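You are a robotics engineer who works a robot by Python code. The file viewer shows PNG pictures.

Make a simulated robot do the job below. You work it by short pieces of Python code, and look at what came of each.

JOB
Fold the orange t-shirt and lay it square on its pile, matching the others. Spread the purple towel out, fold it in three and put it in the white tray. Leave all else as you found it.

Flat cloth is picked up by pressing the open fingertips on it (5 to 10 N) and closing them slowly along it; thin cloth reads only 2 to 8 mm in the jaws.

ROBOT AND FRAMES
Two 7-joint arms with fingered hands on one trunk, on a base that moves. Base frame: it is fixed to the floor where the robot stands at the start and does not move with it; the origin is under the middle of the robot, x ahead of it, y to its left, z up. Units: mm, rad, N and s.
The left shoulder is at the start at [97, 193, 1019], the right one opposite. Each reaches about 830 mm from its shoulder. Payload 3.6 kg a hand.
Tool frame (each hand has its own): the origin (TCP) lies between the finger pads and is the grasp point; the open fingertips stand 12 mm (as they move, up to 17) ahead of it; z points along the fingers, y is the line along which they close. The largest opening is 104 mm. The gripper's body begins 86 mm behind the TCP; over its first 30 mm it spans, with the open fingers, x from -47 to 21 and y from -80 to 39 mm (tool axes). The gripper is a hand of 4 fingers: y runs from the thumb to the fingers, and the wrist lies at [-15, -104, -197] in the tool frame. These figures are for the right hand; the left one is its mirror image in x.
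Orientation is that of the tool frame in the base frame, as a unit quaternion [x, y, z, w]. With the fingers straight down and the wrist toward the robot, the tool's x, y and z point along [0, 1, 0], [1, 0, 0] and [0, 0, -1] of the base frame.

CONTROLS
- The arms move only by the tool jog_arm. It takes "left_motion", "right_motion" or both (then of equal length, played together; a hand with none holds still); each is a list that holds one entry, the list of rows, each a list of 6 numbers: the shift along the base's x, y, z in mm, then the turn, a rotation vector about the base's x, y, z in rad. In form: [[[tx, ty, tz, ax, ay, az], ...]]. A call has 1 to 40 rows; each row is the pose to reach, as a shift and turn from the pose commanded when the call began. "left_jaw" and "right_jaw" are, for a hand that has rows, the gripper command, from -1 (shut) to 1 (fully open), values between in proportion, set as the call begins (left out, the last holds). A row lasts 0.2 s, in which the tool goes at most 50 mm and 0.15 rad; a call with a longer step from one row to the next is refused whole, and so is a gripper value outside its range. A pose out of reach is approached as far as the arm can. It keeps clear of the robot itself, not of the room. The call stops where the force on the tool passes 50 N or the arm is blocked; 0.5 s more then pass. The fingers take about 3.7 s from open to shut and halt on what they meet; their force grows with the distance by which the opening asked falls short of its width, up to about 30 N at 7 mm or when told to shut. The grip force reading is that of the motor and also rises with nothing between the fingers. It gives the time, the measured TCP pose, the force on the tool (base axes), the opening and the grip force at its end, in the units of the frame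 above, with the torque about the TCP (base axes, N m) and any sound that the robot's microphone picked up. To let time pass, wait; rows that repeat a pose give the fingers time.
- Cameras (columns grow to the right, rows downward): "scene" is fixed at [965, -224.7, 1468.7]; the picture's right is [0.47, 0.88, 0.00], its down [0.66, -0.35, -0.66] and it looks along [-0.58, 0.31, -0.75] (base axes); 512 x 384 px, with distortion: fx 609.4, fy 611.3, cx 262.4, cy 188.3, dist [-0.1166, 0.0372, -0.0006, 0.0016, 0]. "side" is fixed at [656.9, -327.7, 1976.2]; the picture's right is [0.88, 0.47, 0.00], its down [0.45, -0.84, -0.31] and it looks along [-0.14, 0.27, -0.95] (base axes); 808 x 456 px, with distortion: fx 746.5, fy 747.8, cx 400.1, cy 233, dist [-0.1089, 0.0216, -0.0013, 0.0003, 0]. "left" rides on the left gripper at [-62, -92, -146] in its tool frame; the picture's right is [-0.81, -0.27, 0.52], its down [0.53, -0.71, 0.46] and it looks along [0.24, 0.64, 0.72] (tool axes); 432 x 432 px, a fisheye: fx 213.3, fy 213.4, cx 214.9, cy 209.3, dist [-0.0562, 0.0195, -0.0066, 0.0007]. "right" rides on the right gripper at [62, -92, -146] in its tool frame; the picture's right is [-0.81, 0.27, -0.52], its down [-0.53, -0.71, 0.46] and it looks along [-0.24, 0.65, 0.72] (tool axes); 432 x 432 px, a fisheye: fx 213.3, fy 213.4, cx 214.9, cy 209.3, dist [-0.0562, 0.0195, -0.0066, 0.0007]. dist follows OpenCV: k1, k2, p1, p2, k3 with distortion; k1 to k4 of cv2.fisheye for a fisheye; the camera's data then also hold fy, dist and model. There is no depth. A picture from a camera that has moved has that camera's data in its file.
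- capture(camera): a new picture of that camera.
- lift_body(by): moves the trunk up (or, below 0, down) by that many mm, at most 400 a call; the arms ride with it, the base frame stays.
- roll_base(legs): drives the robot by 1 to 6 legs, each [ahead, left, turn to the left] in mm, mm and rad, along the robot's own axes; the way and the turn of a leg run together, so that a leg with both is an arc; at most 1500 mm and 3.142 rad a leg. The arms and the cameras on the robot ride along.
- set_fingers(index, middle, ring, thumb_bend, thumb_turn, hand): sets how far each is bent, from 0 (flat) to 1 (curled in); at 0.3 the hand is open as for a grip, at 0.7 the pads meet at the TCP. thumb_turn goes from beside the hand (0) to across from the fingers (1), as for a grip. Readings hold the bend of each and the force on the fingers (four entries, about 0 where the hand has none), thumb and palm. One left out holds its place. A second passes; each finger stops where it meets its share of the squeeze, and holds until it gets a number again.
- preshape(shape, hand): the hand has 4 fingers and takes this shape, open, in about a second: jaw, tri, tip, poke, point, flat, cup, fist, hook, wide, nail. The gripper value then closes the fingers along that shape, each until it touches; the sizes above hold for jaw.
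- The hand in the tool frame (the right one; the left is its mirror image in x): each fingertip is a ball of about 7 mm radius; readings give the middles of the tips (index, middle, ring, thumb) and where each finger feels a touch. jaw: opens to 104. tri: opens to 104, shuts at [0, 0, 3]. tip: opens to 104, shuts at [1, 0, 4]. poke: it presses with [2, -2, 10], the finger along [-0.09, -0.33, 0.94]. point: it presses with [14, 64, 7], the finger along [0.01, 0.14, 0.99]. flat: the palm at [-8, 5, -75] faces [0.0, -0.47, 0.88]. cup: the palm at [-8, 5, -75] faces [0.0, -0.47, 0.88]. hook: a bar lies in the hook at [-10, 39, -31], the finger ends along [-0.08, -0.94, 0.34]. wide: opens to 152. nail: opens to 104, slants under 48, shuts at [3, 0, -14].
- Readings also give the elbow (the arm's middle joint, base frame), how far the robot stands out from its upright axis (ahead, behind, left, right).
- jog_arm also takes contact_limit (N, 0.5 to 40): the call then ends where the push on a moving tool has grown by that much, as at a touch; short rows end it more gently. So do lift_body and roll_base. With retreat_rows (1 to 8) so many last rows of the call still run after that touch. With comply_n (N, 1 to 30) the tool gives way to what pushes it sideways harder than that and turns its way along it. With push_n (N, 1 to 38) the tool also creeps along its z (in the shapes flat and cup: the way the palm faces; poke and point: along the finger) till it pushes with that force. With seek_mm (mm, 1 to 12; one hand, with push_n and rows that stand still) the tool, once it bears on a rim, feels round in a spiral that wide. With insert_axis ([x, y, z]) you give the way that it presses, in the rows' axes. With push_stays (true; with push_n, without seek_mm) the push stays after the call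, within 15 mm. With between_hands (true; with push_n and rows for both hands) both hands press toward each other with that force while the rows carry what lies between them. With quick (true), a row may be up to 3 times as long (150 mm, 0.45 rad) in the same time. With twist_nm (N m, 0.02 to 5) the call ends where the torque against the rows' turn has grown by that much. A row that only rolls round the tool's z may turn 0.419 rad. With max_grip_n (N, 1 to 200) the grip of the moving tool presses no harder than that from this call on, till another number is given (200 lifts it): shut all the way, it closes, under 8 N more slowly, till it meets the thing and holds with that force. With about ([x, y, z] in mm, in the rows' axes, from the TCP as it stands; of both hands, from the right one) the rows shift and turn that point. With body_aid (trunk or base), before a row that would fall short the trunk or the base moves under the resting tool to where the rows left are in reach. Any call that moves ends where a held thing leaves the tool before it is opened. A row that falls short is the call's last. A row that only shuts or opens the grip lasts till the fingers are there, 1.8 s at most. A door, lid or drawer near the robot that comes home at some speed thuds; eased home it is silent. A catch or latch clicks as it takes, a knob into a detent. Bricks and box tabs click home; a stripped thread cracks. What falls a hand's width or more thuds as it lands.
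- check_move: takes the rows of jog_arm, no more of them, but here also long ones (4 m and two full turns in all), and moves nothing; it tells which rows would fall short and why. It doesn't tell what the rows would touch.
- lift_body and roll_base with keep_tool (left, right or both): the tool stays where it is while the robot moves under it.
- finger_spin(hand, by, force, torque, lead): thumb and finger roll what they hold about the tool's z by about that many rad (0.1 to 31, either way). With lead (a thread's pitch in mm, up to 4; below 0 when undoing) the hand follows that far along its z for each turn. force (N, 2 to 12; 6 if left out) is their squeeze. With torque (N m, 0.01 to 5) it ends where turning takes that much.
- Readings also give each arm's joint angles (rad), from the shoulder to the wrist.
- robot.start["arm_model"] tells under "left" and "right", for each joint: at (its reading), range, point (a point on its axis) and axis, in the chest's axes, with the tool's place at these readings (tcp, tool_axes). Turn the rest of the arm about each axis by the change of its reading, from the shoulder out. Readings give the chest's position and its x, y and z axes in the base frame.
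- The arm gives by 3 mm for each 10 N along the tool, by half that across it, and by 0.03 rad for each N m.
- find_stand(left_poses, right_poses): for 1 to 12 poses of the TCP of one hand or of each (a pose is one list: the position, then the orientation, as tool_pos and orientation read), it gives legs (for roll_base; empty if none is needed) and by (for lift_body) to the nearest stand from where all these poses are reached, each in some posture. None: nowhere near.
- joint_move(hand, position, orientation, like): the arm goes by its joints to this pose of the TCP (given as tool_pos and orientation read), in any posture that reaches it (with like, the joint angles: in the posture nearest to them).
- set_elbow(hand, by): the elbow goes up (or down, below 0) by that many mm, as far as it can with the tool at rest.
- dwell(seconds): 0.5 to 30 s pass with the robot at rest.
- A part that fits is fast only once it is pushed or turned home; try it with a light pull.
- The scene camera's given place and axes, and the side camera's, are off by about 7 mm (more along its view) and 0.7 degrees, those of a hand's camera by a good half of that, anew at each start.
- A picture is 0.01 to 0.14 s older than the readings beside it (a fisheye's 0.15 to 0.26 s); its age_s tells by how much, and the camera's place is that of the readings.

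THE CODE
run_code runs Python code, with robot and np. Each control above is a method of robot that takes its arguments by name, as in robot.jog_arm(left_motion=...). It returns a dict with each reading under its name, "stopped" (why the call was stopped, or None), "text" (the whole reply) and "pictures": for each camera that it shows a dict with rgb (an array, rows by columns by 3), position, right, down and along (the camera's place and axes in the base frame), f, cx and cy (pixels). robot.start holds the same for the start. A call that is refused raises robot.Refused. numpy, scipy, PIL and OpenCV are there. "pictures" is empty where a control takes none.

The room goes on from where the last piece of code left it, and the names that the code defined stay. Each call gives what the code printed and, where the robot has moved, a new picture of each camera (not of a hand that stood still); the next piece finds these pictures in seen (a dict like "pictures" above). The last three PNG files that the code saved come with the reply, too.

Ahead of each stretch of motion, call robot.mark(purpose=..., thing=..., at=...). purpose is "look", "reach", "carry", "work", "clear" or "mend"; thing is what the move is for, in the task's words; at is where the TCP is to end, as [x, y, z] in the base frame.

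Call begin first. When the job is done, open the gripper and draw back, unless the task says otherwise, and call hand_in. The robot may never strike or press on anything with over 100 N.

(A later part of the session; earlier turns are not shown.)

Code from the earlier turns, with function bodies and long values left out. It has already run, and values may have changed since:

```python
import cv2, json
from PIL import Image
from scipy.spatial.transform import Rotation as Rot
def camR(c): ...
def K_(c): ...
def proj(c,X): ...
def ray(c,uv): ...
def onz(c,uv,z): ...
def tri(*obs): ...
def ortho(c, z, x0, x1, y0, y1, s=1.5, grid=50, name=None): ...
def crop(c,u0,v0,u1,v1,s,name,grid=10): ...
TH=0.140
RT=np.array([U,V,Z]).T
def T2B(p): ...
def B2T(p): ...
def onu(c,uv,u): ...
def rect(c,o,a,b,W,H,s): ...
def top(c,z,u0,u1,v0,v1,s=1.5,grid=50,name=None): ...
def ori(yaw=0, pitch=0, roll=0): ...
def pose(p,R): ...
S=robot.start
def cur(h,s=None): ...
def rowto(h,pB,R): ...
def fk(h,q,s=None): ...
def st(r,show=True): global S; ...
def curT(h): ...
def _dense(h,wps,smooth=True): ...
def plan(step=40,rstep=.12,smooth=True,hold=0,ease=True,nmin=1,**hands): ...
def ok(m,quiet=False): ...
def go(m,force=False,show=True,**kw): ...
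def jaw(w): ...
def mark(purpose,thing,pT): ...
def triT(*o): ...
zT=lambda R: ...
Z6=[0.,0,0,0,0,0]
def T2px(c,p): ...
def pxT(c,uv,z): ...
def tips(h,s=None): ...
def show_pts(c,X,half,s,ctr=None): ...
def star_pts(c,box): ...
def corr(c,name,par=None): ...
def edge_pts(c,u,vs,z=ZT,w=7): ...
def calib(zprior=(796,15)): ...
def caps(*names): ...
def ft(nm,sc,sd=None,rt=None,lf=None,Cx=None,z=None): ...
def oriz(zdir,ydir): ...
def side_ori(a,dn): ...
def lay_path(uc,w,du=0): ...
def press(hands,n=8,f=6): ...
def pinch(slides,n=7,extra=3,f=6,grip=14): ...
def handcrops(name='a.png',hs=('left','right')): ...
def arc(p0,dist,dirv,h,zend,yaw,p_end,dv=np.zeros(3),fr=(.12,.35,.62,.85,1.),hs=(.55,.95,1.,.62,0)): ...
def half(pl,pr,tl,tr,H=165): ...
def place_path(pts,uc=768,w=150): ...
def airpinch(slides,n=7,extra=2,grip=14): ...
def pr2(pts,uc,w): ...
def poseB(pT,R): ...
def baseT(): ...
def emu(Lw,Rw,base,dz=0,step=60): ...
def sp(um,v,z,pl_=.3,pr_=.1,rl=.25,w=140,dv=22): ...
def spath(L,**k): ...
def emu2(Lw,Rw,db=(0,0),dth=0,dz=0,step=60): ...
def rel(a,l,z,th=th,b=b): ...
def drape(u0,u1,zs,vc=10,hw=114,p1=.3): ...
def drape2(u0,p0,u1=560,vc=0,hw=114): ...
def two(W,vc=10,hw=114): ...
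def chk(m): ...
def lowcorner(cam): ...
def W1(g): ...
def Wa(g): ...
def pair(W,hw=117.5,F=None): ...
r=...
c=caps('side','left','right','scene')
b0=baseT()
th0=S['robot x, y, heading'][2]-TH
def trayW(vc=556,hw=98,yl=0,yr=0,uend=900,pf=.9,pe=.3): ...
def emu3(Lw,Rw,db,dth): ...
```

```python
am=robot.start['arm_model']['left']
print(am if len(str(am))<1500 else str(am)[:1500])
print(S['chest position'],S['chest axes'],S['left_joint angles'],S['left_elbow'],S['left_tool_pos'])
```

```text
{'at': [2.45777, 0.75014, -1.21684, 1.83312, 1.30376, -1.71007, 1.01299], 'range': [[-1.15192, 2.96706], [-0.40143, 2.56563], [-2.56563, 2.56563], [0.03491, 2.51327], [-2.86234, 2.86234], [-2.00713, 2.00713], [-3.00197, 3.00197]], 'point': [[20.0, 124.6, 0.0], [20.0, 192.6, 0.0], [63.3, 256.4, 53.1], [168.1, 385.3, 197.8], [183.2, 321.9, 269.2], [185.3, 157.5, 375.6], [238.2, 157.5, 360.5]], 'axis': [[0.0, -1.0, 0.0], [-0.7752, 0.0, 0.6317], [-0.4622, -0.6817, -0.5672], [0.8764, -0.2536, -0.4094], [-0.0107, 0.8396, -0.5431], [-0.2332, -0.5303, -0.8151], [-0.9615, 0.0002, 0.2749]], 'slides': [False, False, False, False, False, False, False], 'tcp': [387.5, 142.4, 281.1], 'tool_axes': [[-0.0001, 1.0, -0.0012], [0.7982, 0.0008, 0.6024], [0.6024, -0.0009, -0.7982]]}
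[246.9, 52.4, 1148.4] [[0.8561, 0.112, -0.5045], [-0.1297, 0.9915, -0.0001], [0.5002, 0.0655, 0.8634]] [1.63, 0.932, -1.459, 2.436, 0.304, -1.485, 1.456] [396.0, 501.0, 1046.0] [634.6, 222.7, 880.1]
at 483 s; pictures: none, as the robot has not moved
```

```python
Pj=np.array(am['point']); sh=Pj[1]; el=Pj[3]; wr=Pj[5]
L1=np.linalg.norm(el-sh); L2=np.linalg.norm(wr-el); print(L1,L2)
Ca=np.array(S['chest axes']).T; shB=np.array(S['chest position'])+Ca@sh; shT=B2T(shB); print(shT,np.linalg.norm(np.array(S['left_elbow'])-shB))
srel=Rot.from_euler('z',-th0).apply(shT-baseT()); print(srel)
wt=np.array(am['tool_axes'])@(wr-np.array(am['tcp'])); print(wt)
def elbow_max(p,R,bT,dth):
    s=np.array([*bT,0])+Rot.from_euler('z',dth).apply(srel); w=np.array(p)+RT.T@R@np.array([15,-104,-197])
    d=w-s; D=np.linalg.norm(d); n=d/D
    x=(L1**2-L2**2+D**2)/(2*D); r=np.sqrt(max(L1**2-x**2,0)); cen=s+x*n
    return round(D),round(cen[1]+r*np.sqrt(1-n[1]**2)+68)
for bv,dth in ((270,.15),(290,.12),(310,.1)):
    Lw,Rw=trayW(yl=.1,yr=.3,pf=.85)
    print(bv,dth,[elbow_max(p,R,(198,bv),dth) for p,R in Lw],emu3(Lw,Rw,(198-b0[0],bv-b0[1]),dth-th0))
```

```text
313.35561268309846 289.4849218871339
[ 270.97518795  209.84328578 1138.29074   ] 313.6576831574926
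[  74.77621974  194.40088114 1138.29074   ]
[  15.00682 -104.45716 -197.24877]
270 0.15 [(519, 779), (579, 713), (595, 679), (567, 730), (550, 752)] ok
290 0.12 [(507, 799), (568, 739), (584, 713), (556, 754), (539, 774)] ok
310 0.1 [(497, 816), (559, 760), (575, 738), (547, 774), (529, 792)] ok
at 483 s; pictures: scene, side
```

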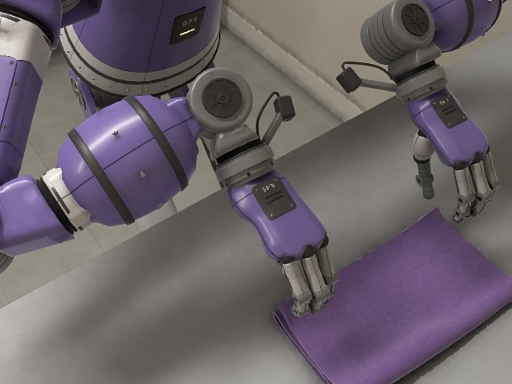

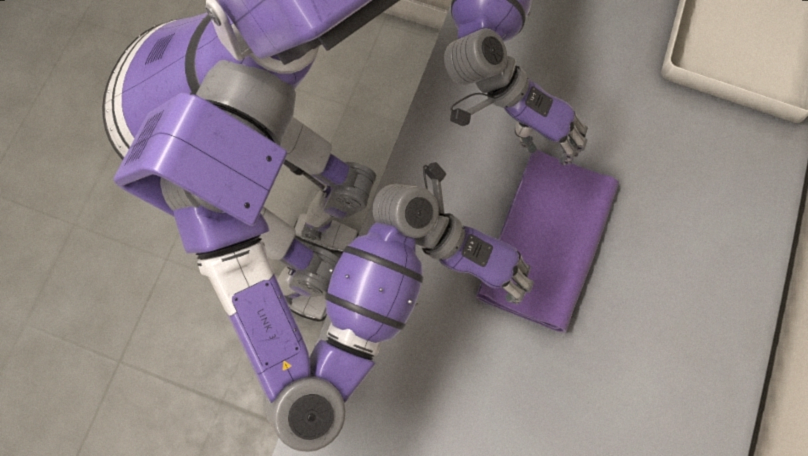

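```python
yawT=-.05; a=np.array([np.cos(yawT),np.sin(yawT)]); bq=np.array([-a[1],a[0]])
Nc=np.array([631,17.])
m=plan(step=22,**pair([(-15,858,.13),(-14,836,.1)],hw=98,F=Nc))
mark('reach','purple towel',[645,16,820])
r=go(m,left_jaw=jaw(50),right_jaw=jaw(50))
print(r['left_fingertips'],r['right_fingertips'])
c=handcrops('hands.png')
```

```text
left T [650.  113.9 835.6] F [ 0.1 -0.  -0.3] w 48.9 g 0.0 ff [0.0, 0.0, 0.0, 0.0, 0.0, 0.1]
right T [639.6 -80.6 835.9] F [-0.6  0.4 -0.2] w 48.9 g 0.1 ff [0.1, 0.0, 0.0, 0.0, 0.0, 0.1]
t 484.6 base [190.3, 43.1, 0.131] chest [247.1, 52.3, 1148.2] [-372.0, 164.0]
[[-5.2, 32.0, 4.6], [11.0, 31.9, 4.7], [27.5, 32.1, -0.1], [0.1, -33.4, 3.0]] [[6.6, 31.9, 4.2], [-10.8, 31.9, 4.1], [-26.8, 32.2, 0.0], [-0.8, -32.7, 2.8]]
at 485 s; pictures: scene, right, left, side, hands.png
```

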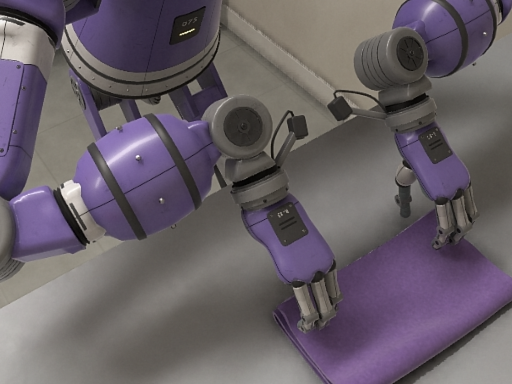

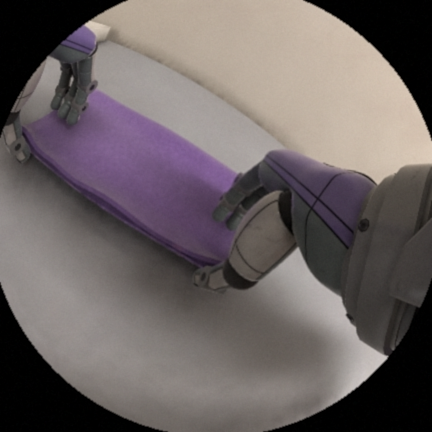

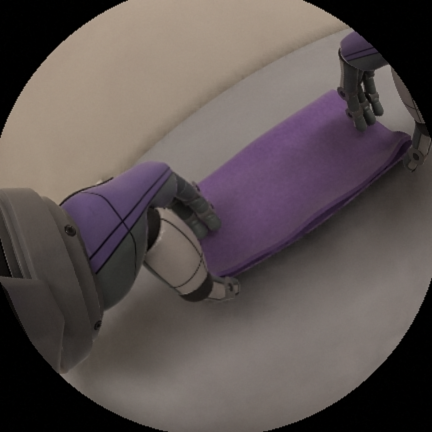

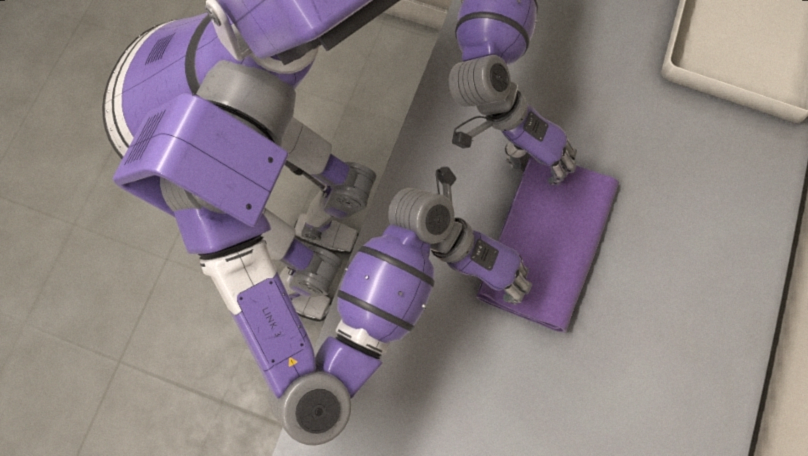

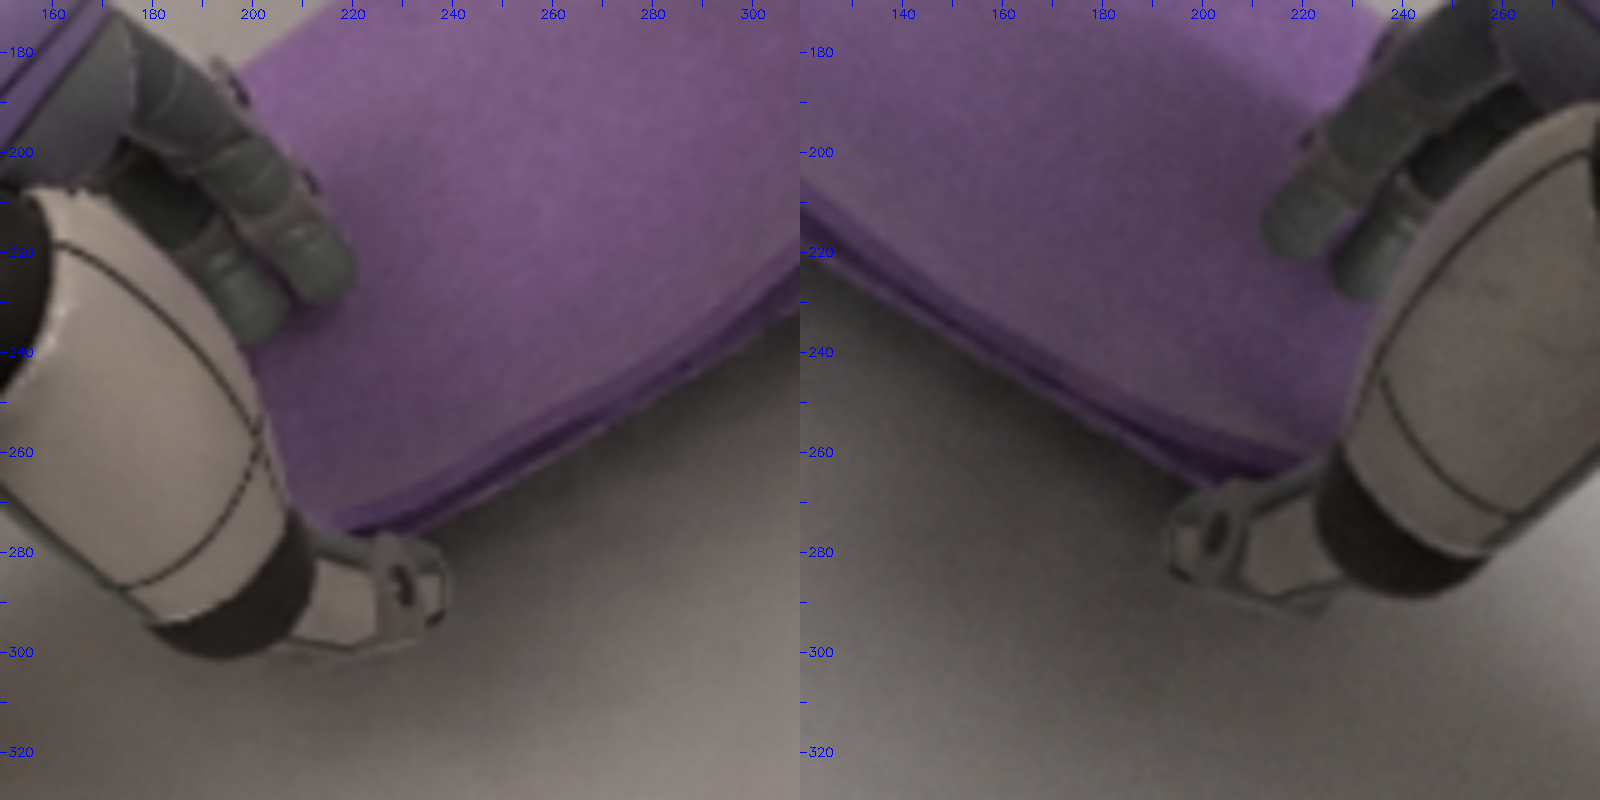

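```python
mark('reach','purple towel',[665,15,817])
r=press(['left','right'],n=10)
if r['left_tool_pos'][2]<826 and r['right_tool_pos'][2]<826 and r['left_force'][2]>3 and r['right_force'][2]>3:
    r=pinch({h:np.array([*(18*a),0]) for h in ('left','right')},n=8,extra=4)
c=handcrops('hands.png')
Image.fromarray(crop(caps('scene')['scene'],250,170,512,384,4,None)).save('a.png')
```

```text
left T [651.7 114.1 817.2] F [-0.2  0.8  4. ] w 50.3 g 0.0 ff [0.0, 0.1, 0.1, 0.0, 0.0, 0.0]
right T [641.4 -81.5 816.3] F [-1.1  0.3  4.4] w 49.3 g 0.1 ff [0.1, 0.1, 0.0, 0.1, 0.1, 0.0]
t 487.1 base [190.3, 43.1, 0.131] chest [246.4, 52.4, 1148.4] [-372.0, 164.0]
left T [670.7 111.9 820.6] F [ 1.3 -1.5  6.8] w 5.7 g 13.7 ff [0.0, 0.1, 0.0, 0.1, 0.0, 0.0]
right T [660.3 -81.5 818.5] F [0.3 1.1 5.4] w 9.4 g 14.0 ff [0.0, 0.1, 0.0, 0.0, 0.0, 0.0]
t 490.0 base [190.3, 43.1, 0.131] chest [246.6, 52.2, 1148.4] [-372.0, 164.0]
left [[-4.7, 6.1, 4.3], [10.4, 6.5, 3.7], [27.9, 2.0, -0.4], [-0.5, -14.6, 1.9]]
right [[6.8, 10.0, 3.0], [-11.0, 6.8, 4.4], [-28.6, 4.4, 0.2], [-0.5, -12.1, 1.6]]
at 490 s; pictures: scene, right, left, side, hands.png, a.png
```

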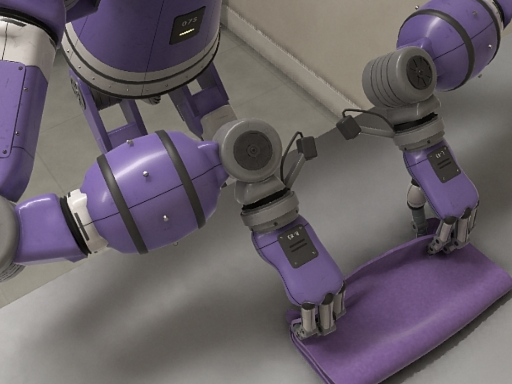

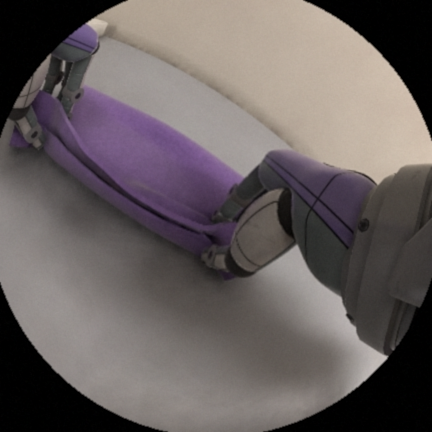

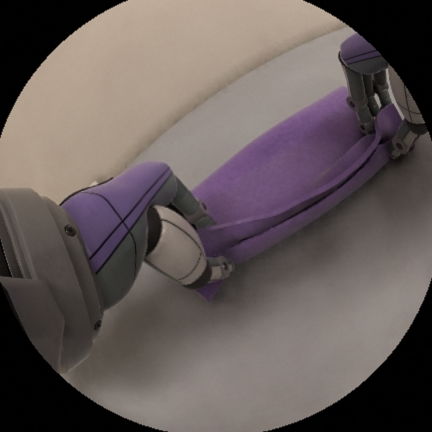

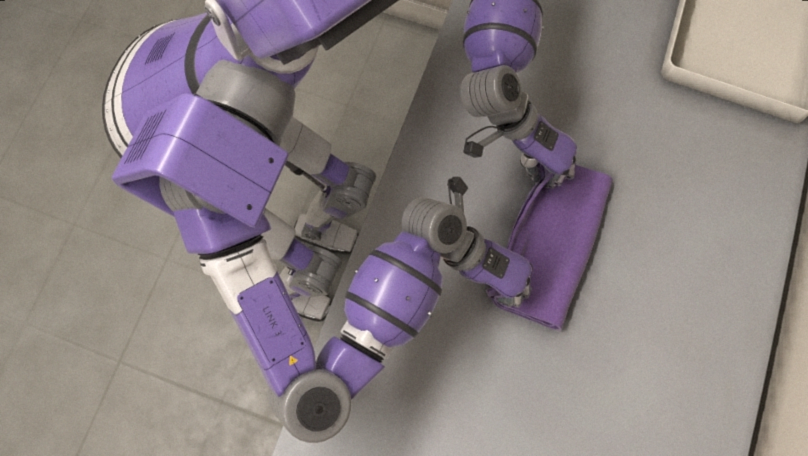

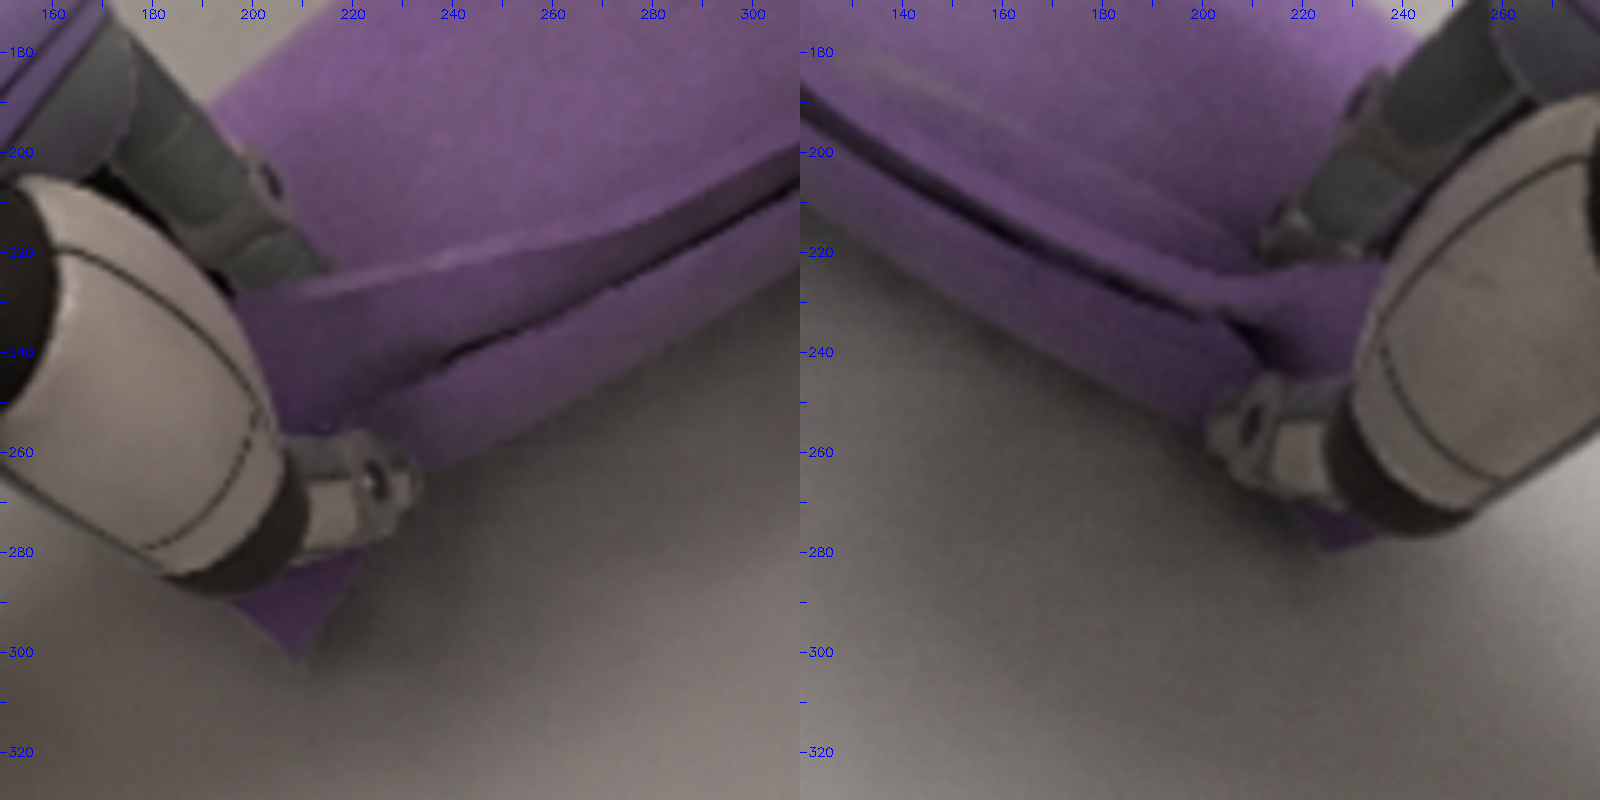

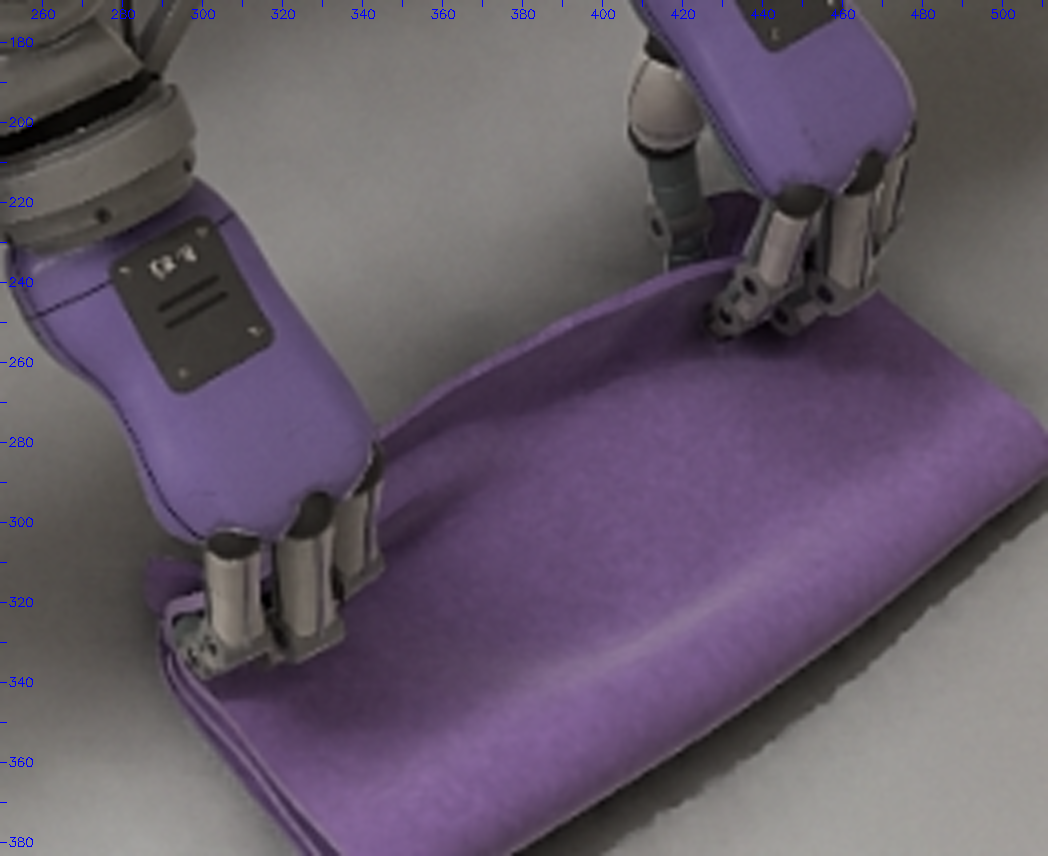

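```python
pl=curT('left')[0]; pr=curT('right')[0]
m=plan(step=14,left=[([pl[0]+8,pl[1],868],ori(yawT,.14))],right=[([pr[0]+8,pr[1],868],ori(yawT,.14))])
mark('carry','purple towel',[674,15,868])
r=go(m)
print(r['left_fingertips'],r['right_fingertips'])
c=caps('left','right','scene')
Image.fromarray(np.hstack([cv2.resize(c[h]['rgb'],None,fx=2,fy=2,interpolation=cv2.INTER_CUBIC) for h in ('left','right')])).save('hands.png')
Image.fromarray(crop(c['scene'],250,170,512,384,4,None)).save('a.png')
```

```text
left T [678.1 113.  864. ] F [-0.1 -1.  -0.6] w 4.2 g 14.5 ff [0.0, 0.0, 0.0, 0.0, 0.0, 0.0]
right T [667.3 -82.4 865.2] F [-0.4  0.9 -0.9] w 5.9 g 13.6 ff [0.0, 0.1, 0.0, 0.0, 0.1, 0.1]
t 491.7 base [190.3, 43.1, 0.131] chest [247.1, 52.4, 1148.3] [-372.0, 164.0]
[[-4.7, 6.1, 4.3], [10.9, 6.0, 3.2], [26.7, 0.2, 0.4], [-1.1, -12.5, 1.6]] [[5.8, 8.7, 2.9], [-12.2, 6.7, 4.2], [-28.2, 2.7, 1.2], [-0.5, -12.1, 1.6]]
at 492 s; pictures: scene, right, left, side, hands.png, a.png
```

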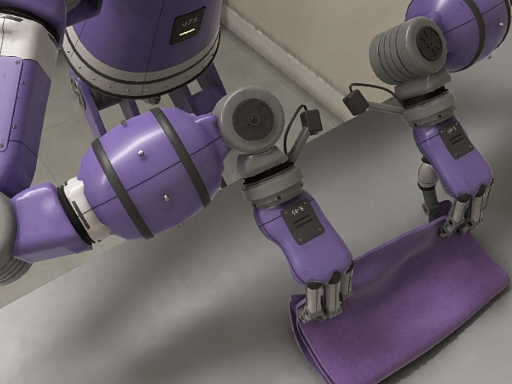

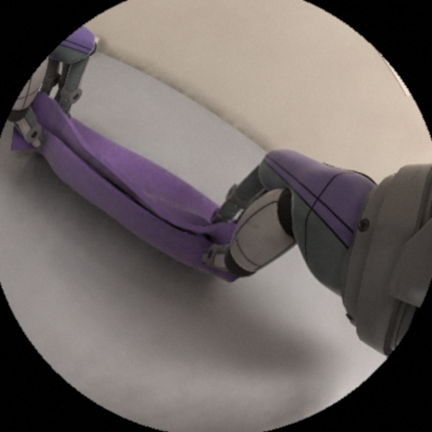

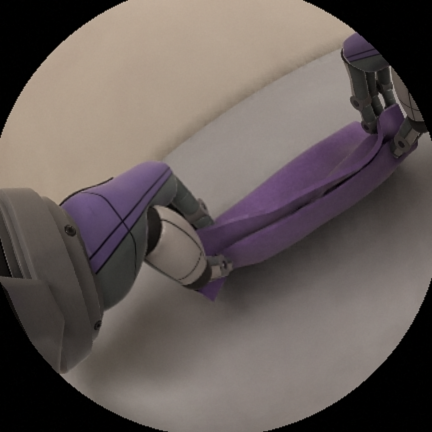

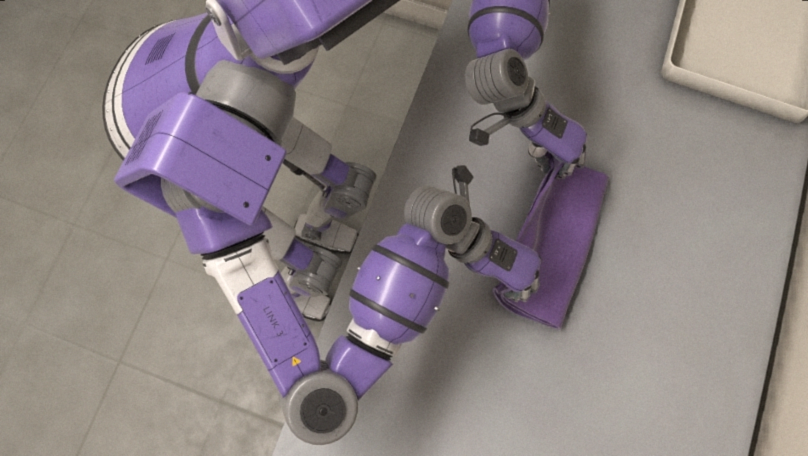

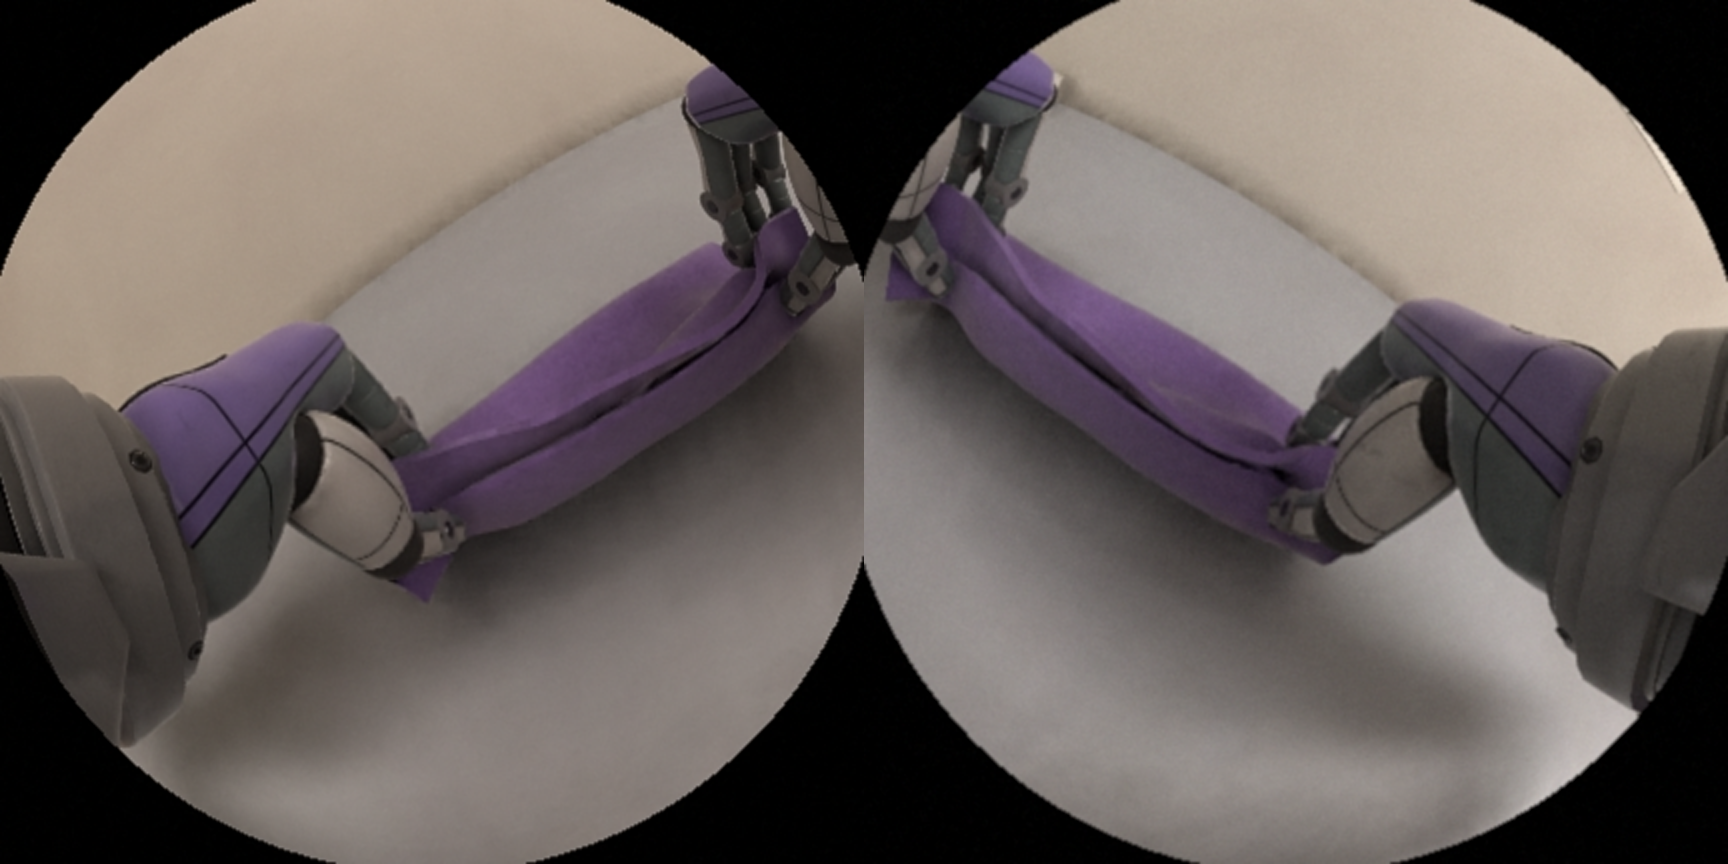

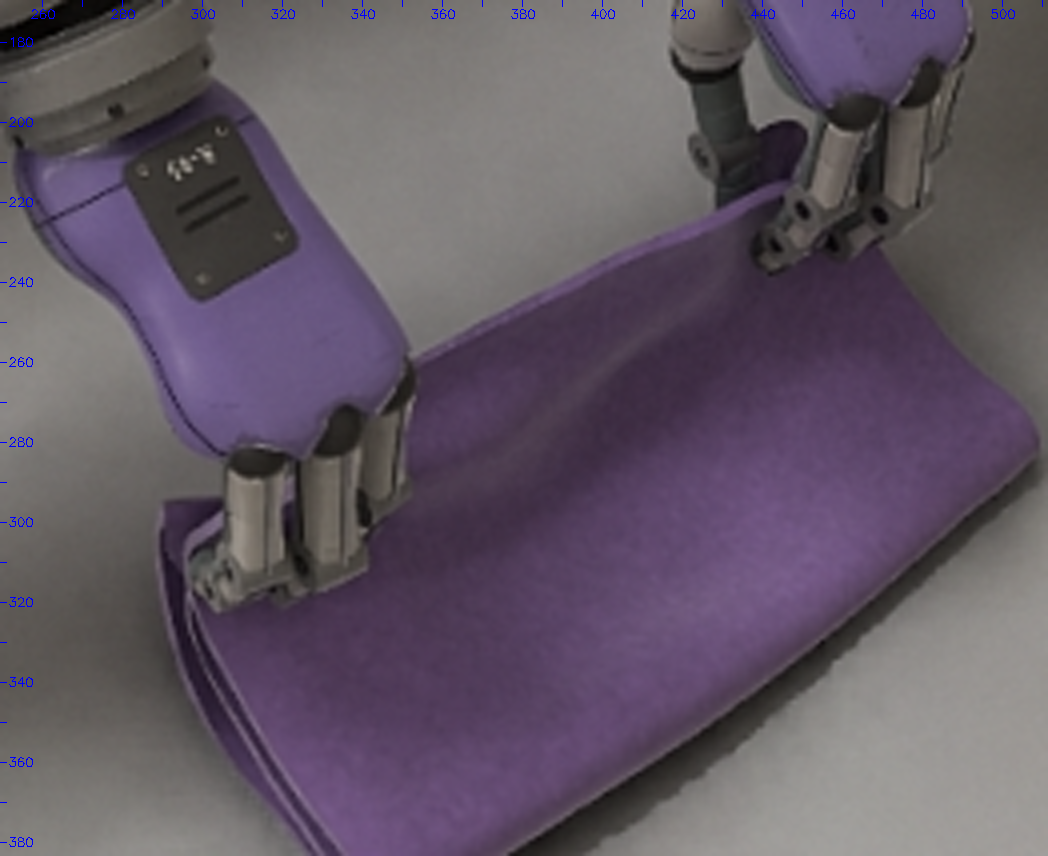

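```python
def pr2(W,hw=97):
    out=dict(left=[],right=[])
    for u,v,z,ly,yl,yr,p in W:
        n=np.array([-np.sin(ly),np.cos(ly)])
        out['left'].append(([u+hw*n[0],v+hw*n[1],z],ori(yl,p))); out['right'].append(([u-hw*n[0],v-hw*n[1],z],ori(yr,p)))
    return out
W=[(715,15,915,-.05,-.05,-.03,.22),(755,25,965,-.06,-.05,0,.3),(820,90,1005,-.1,-.04,.08,.4),(900,165,1018,-.13,-.03,.15,.48)]
m=plan(step=28,**pr2(W))
mark('carry','purple towel',[900,165,1018])
r=go(m)
print(r['left_fingertips'],r['right_fingertips'],r['stands out'])
c=caps('left','right','side')
Image.fromarray(np.hstack([cv2.resize(c[h]['rgb'],None,fx=2,fy=2,interpolation=cv2.INTER_CUBIC) for h in ('left','right')])).save('hands.png')
```

```text
left T [ 912.4  260.9 1017.9] F [ 0.1 -0.2 -0.7] w 1.6 g 14.0 ff [0.0, 0.1, 0.0, 0.0, 0.1, 0.1]
right T [ 887.7   68.8 1018.1] F [-0.4  0.5 -0.7] w 5.3 g 13.9 ff [0.1, 0.1, 0.0, 0.0, 0.1, 0.1]
t 495.2 base [190.3, 43.1, 0.131] chest [247.0, 52.3, 1149.3] [-372.0, 164.0]
[[-6.0, 7.3, 5.3], [10.9, 5.8, 5.4], [26.7, 0.2, 0.4], [-2.0, -12.1, 2.1]] [[6.7, 9.6, 3.5], [-10.8, 5.6, 4.9], [-28.2, 2.7, 1.2], [0.7, -11.1, 1.9]] [750.0, 270.0, 490.0, 300.0]
at 496 s; pictures: scene, right, left, side, hands.png
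```

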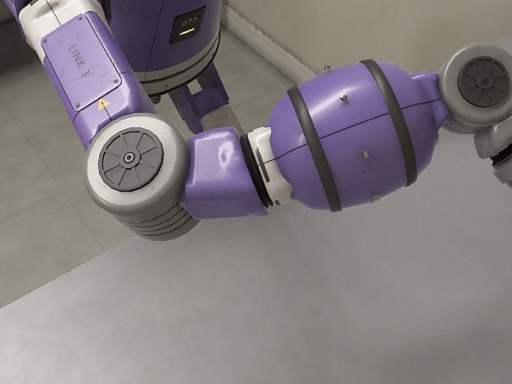

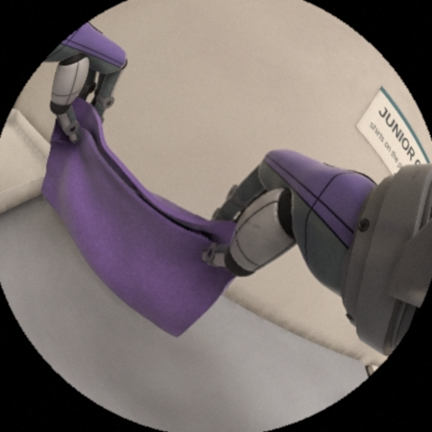

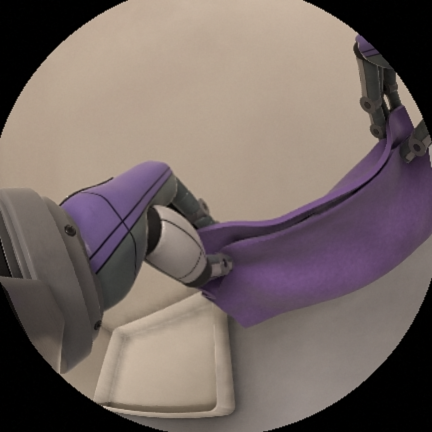

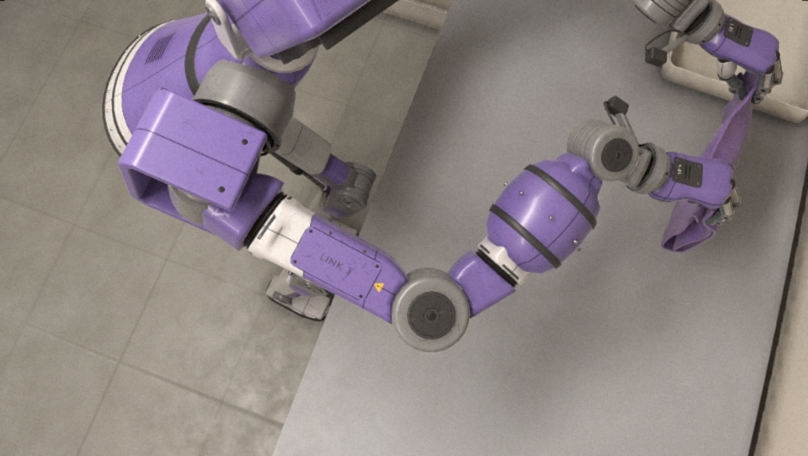

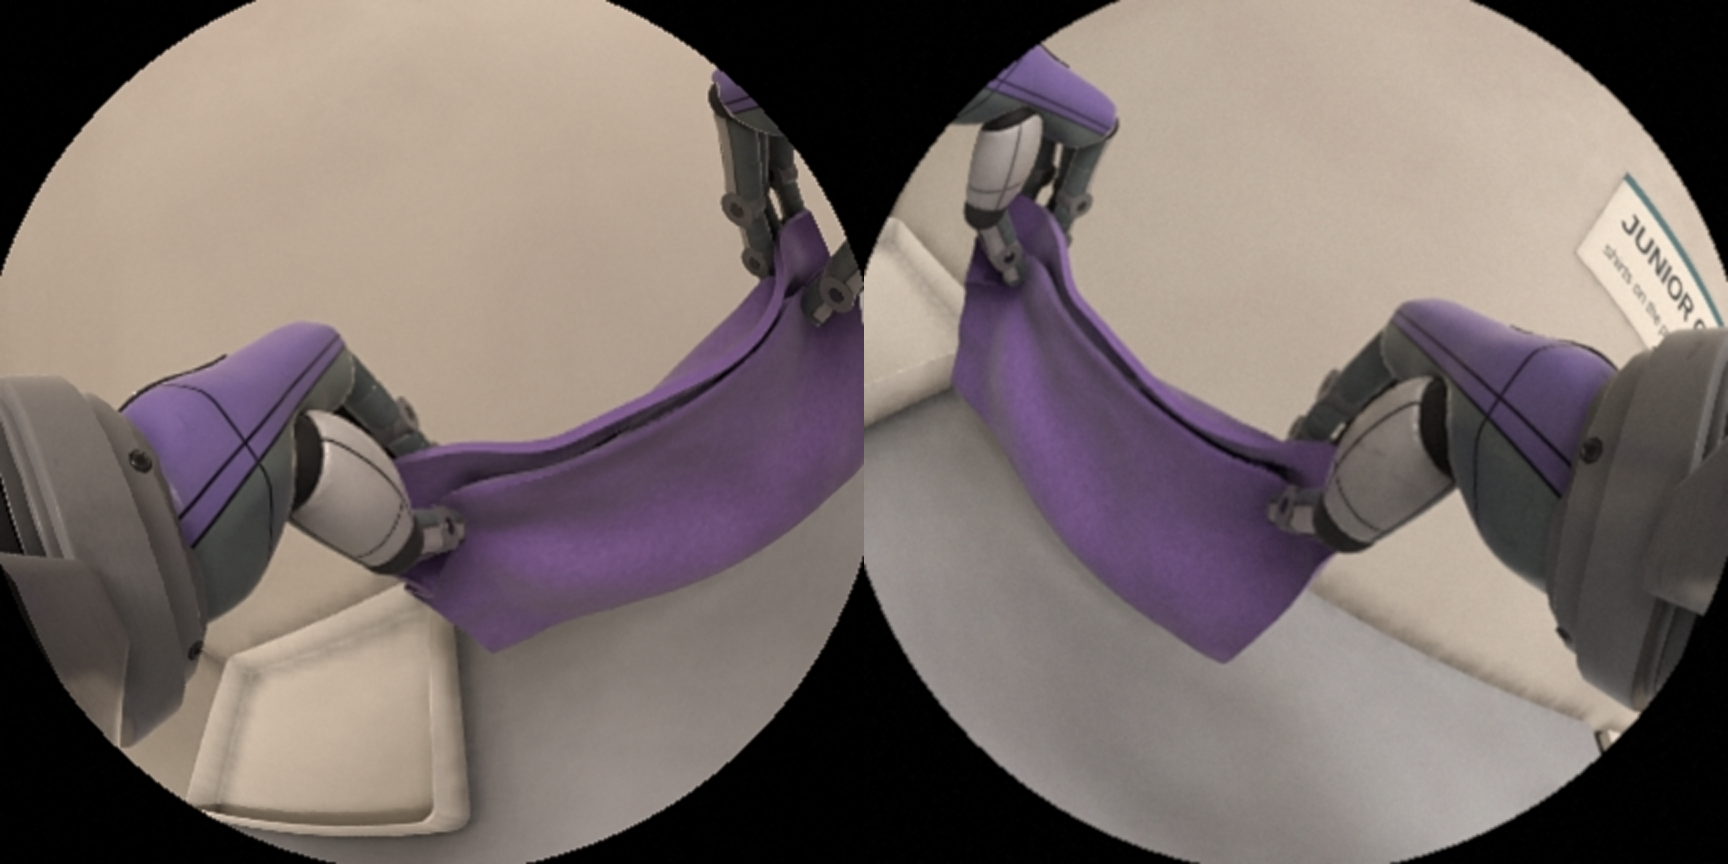

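```python
print(triT((c['right'],(179,332)),(c['side'],(670,250))))
for z in (860,880): print(pxT(c['left'],(247,327),z))
b0=baseT(); th0=S['robot x, y, heading'][2]-TH
tgt=np.array([198,290.]); dth=.12
Rz=Rot.from_euler('z',dth-th0)
e=B2T(S['left_elbow']); print(e, Rz.apply(e-b0)+[*tgt,0])
for h in ('left','right'): print(Rz.apply(curT(h)[0]-b0)+[*tgt,0])
# tray corners from the left camera
for p in [(234,413),(94,402),(112,328),(205,293)]: print(p,pxT(c['left'],p,850))
d=tgt-b0[:2]; hm=(th0+dth)/2
leg=[float(d[0]*np.cos(hm)+d[1]*np.sin(hm)),float(-d[0]*np.sin(hm)+d[1]*np.cos(hm)),float(dth-th0)]; print(leg)
```

```text
(array([882.1,  30.1, 890.8]), [2.0, 2.0])
[937.9 316.4 860. ]
[923.6 307.4 880. ]
[ 486.3734055   434.37991485 1103.        ] [ 433.68984188  742.33483    1103.        ]
[ 878.52757801  625.13462304 1017.9       ]
[ 878.69678183  431.42104229 1018.1       ]
(234, 413) [806.7 356.9 850. ]
(94, 402) [821.2 733.9 850. ]
(112, 328) [1085.4  757.1  850. ]
(205, 293) [1069.3  401.2  850. ]
[18.73448253637943, 273.25825906571004, 0.129]
at 496 s; pictures: none, as the robot has not moved
```

```python
mark('carry','purple towel',[879,528,1018])
r=st(robot.roll_base(legs=[leg]))
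print(baseT(),r['stands out'],B2T(r['left_elbow']),r['left_fingertips'],r['right_fingertips'])
c=caps('left','right','side')
Image.fromarray(np.hstack([cv2.resize(c[h]['rgb'],None,fx=2,fy=2,interpolation=cv2.INTER_CUBIC) for h in ('left','right')])).save('hands.png')
Image.fromarray(np.hstack([top(c[h],850,750,1150,300,820,1.5,50) for h in ('left','right')])).save('top.png')
```

```text
left T [ 886.6  599.5 1017.6] F [ 0.1 -0.1 -0.7] w 1.6 g 14.1 ff [0.1, 0.0, 0.0, 0.0, 0.1, 0.0]
right T [ 884.1  405.7 1017.8] F [-0.3  0.5 -0.9] w 5.2 g 14.1 ff [0.1, 0.0, 0.0, 0.0, 0.0, 0.0]
t 498.8 base [159.4, 302.1, 0.245] chest [216.4, 315.1, 1149.3] [-373.0, 164.0]
[199.99640473 276.90107998   0.        ] [750.0, 270.0, 490.0, 300.0] [ 444.10822279  722.09271319 1103.        ] [[-6.0, 7.3, 5.3], [10.9, 5.8, 5.4], [26.7, 0.2, 0.4], [-1.7, -12.0, 2.2]] [[6.7, 9.6, 3.5], [-10.8, 5.6, 4.9], [-28.2, 2.7, 1.2], [2.1, -11.2, 1.8]]
at 499 s; pictures: scene, right, left, side, hands.png, top.png
```

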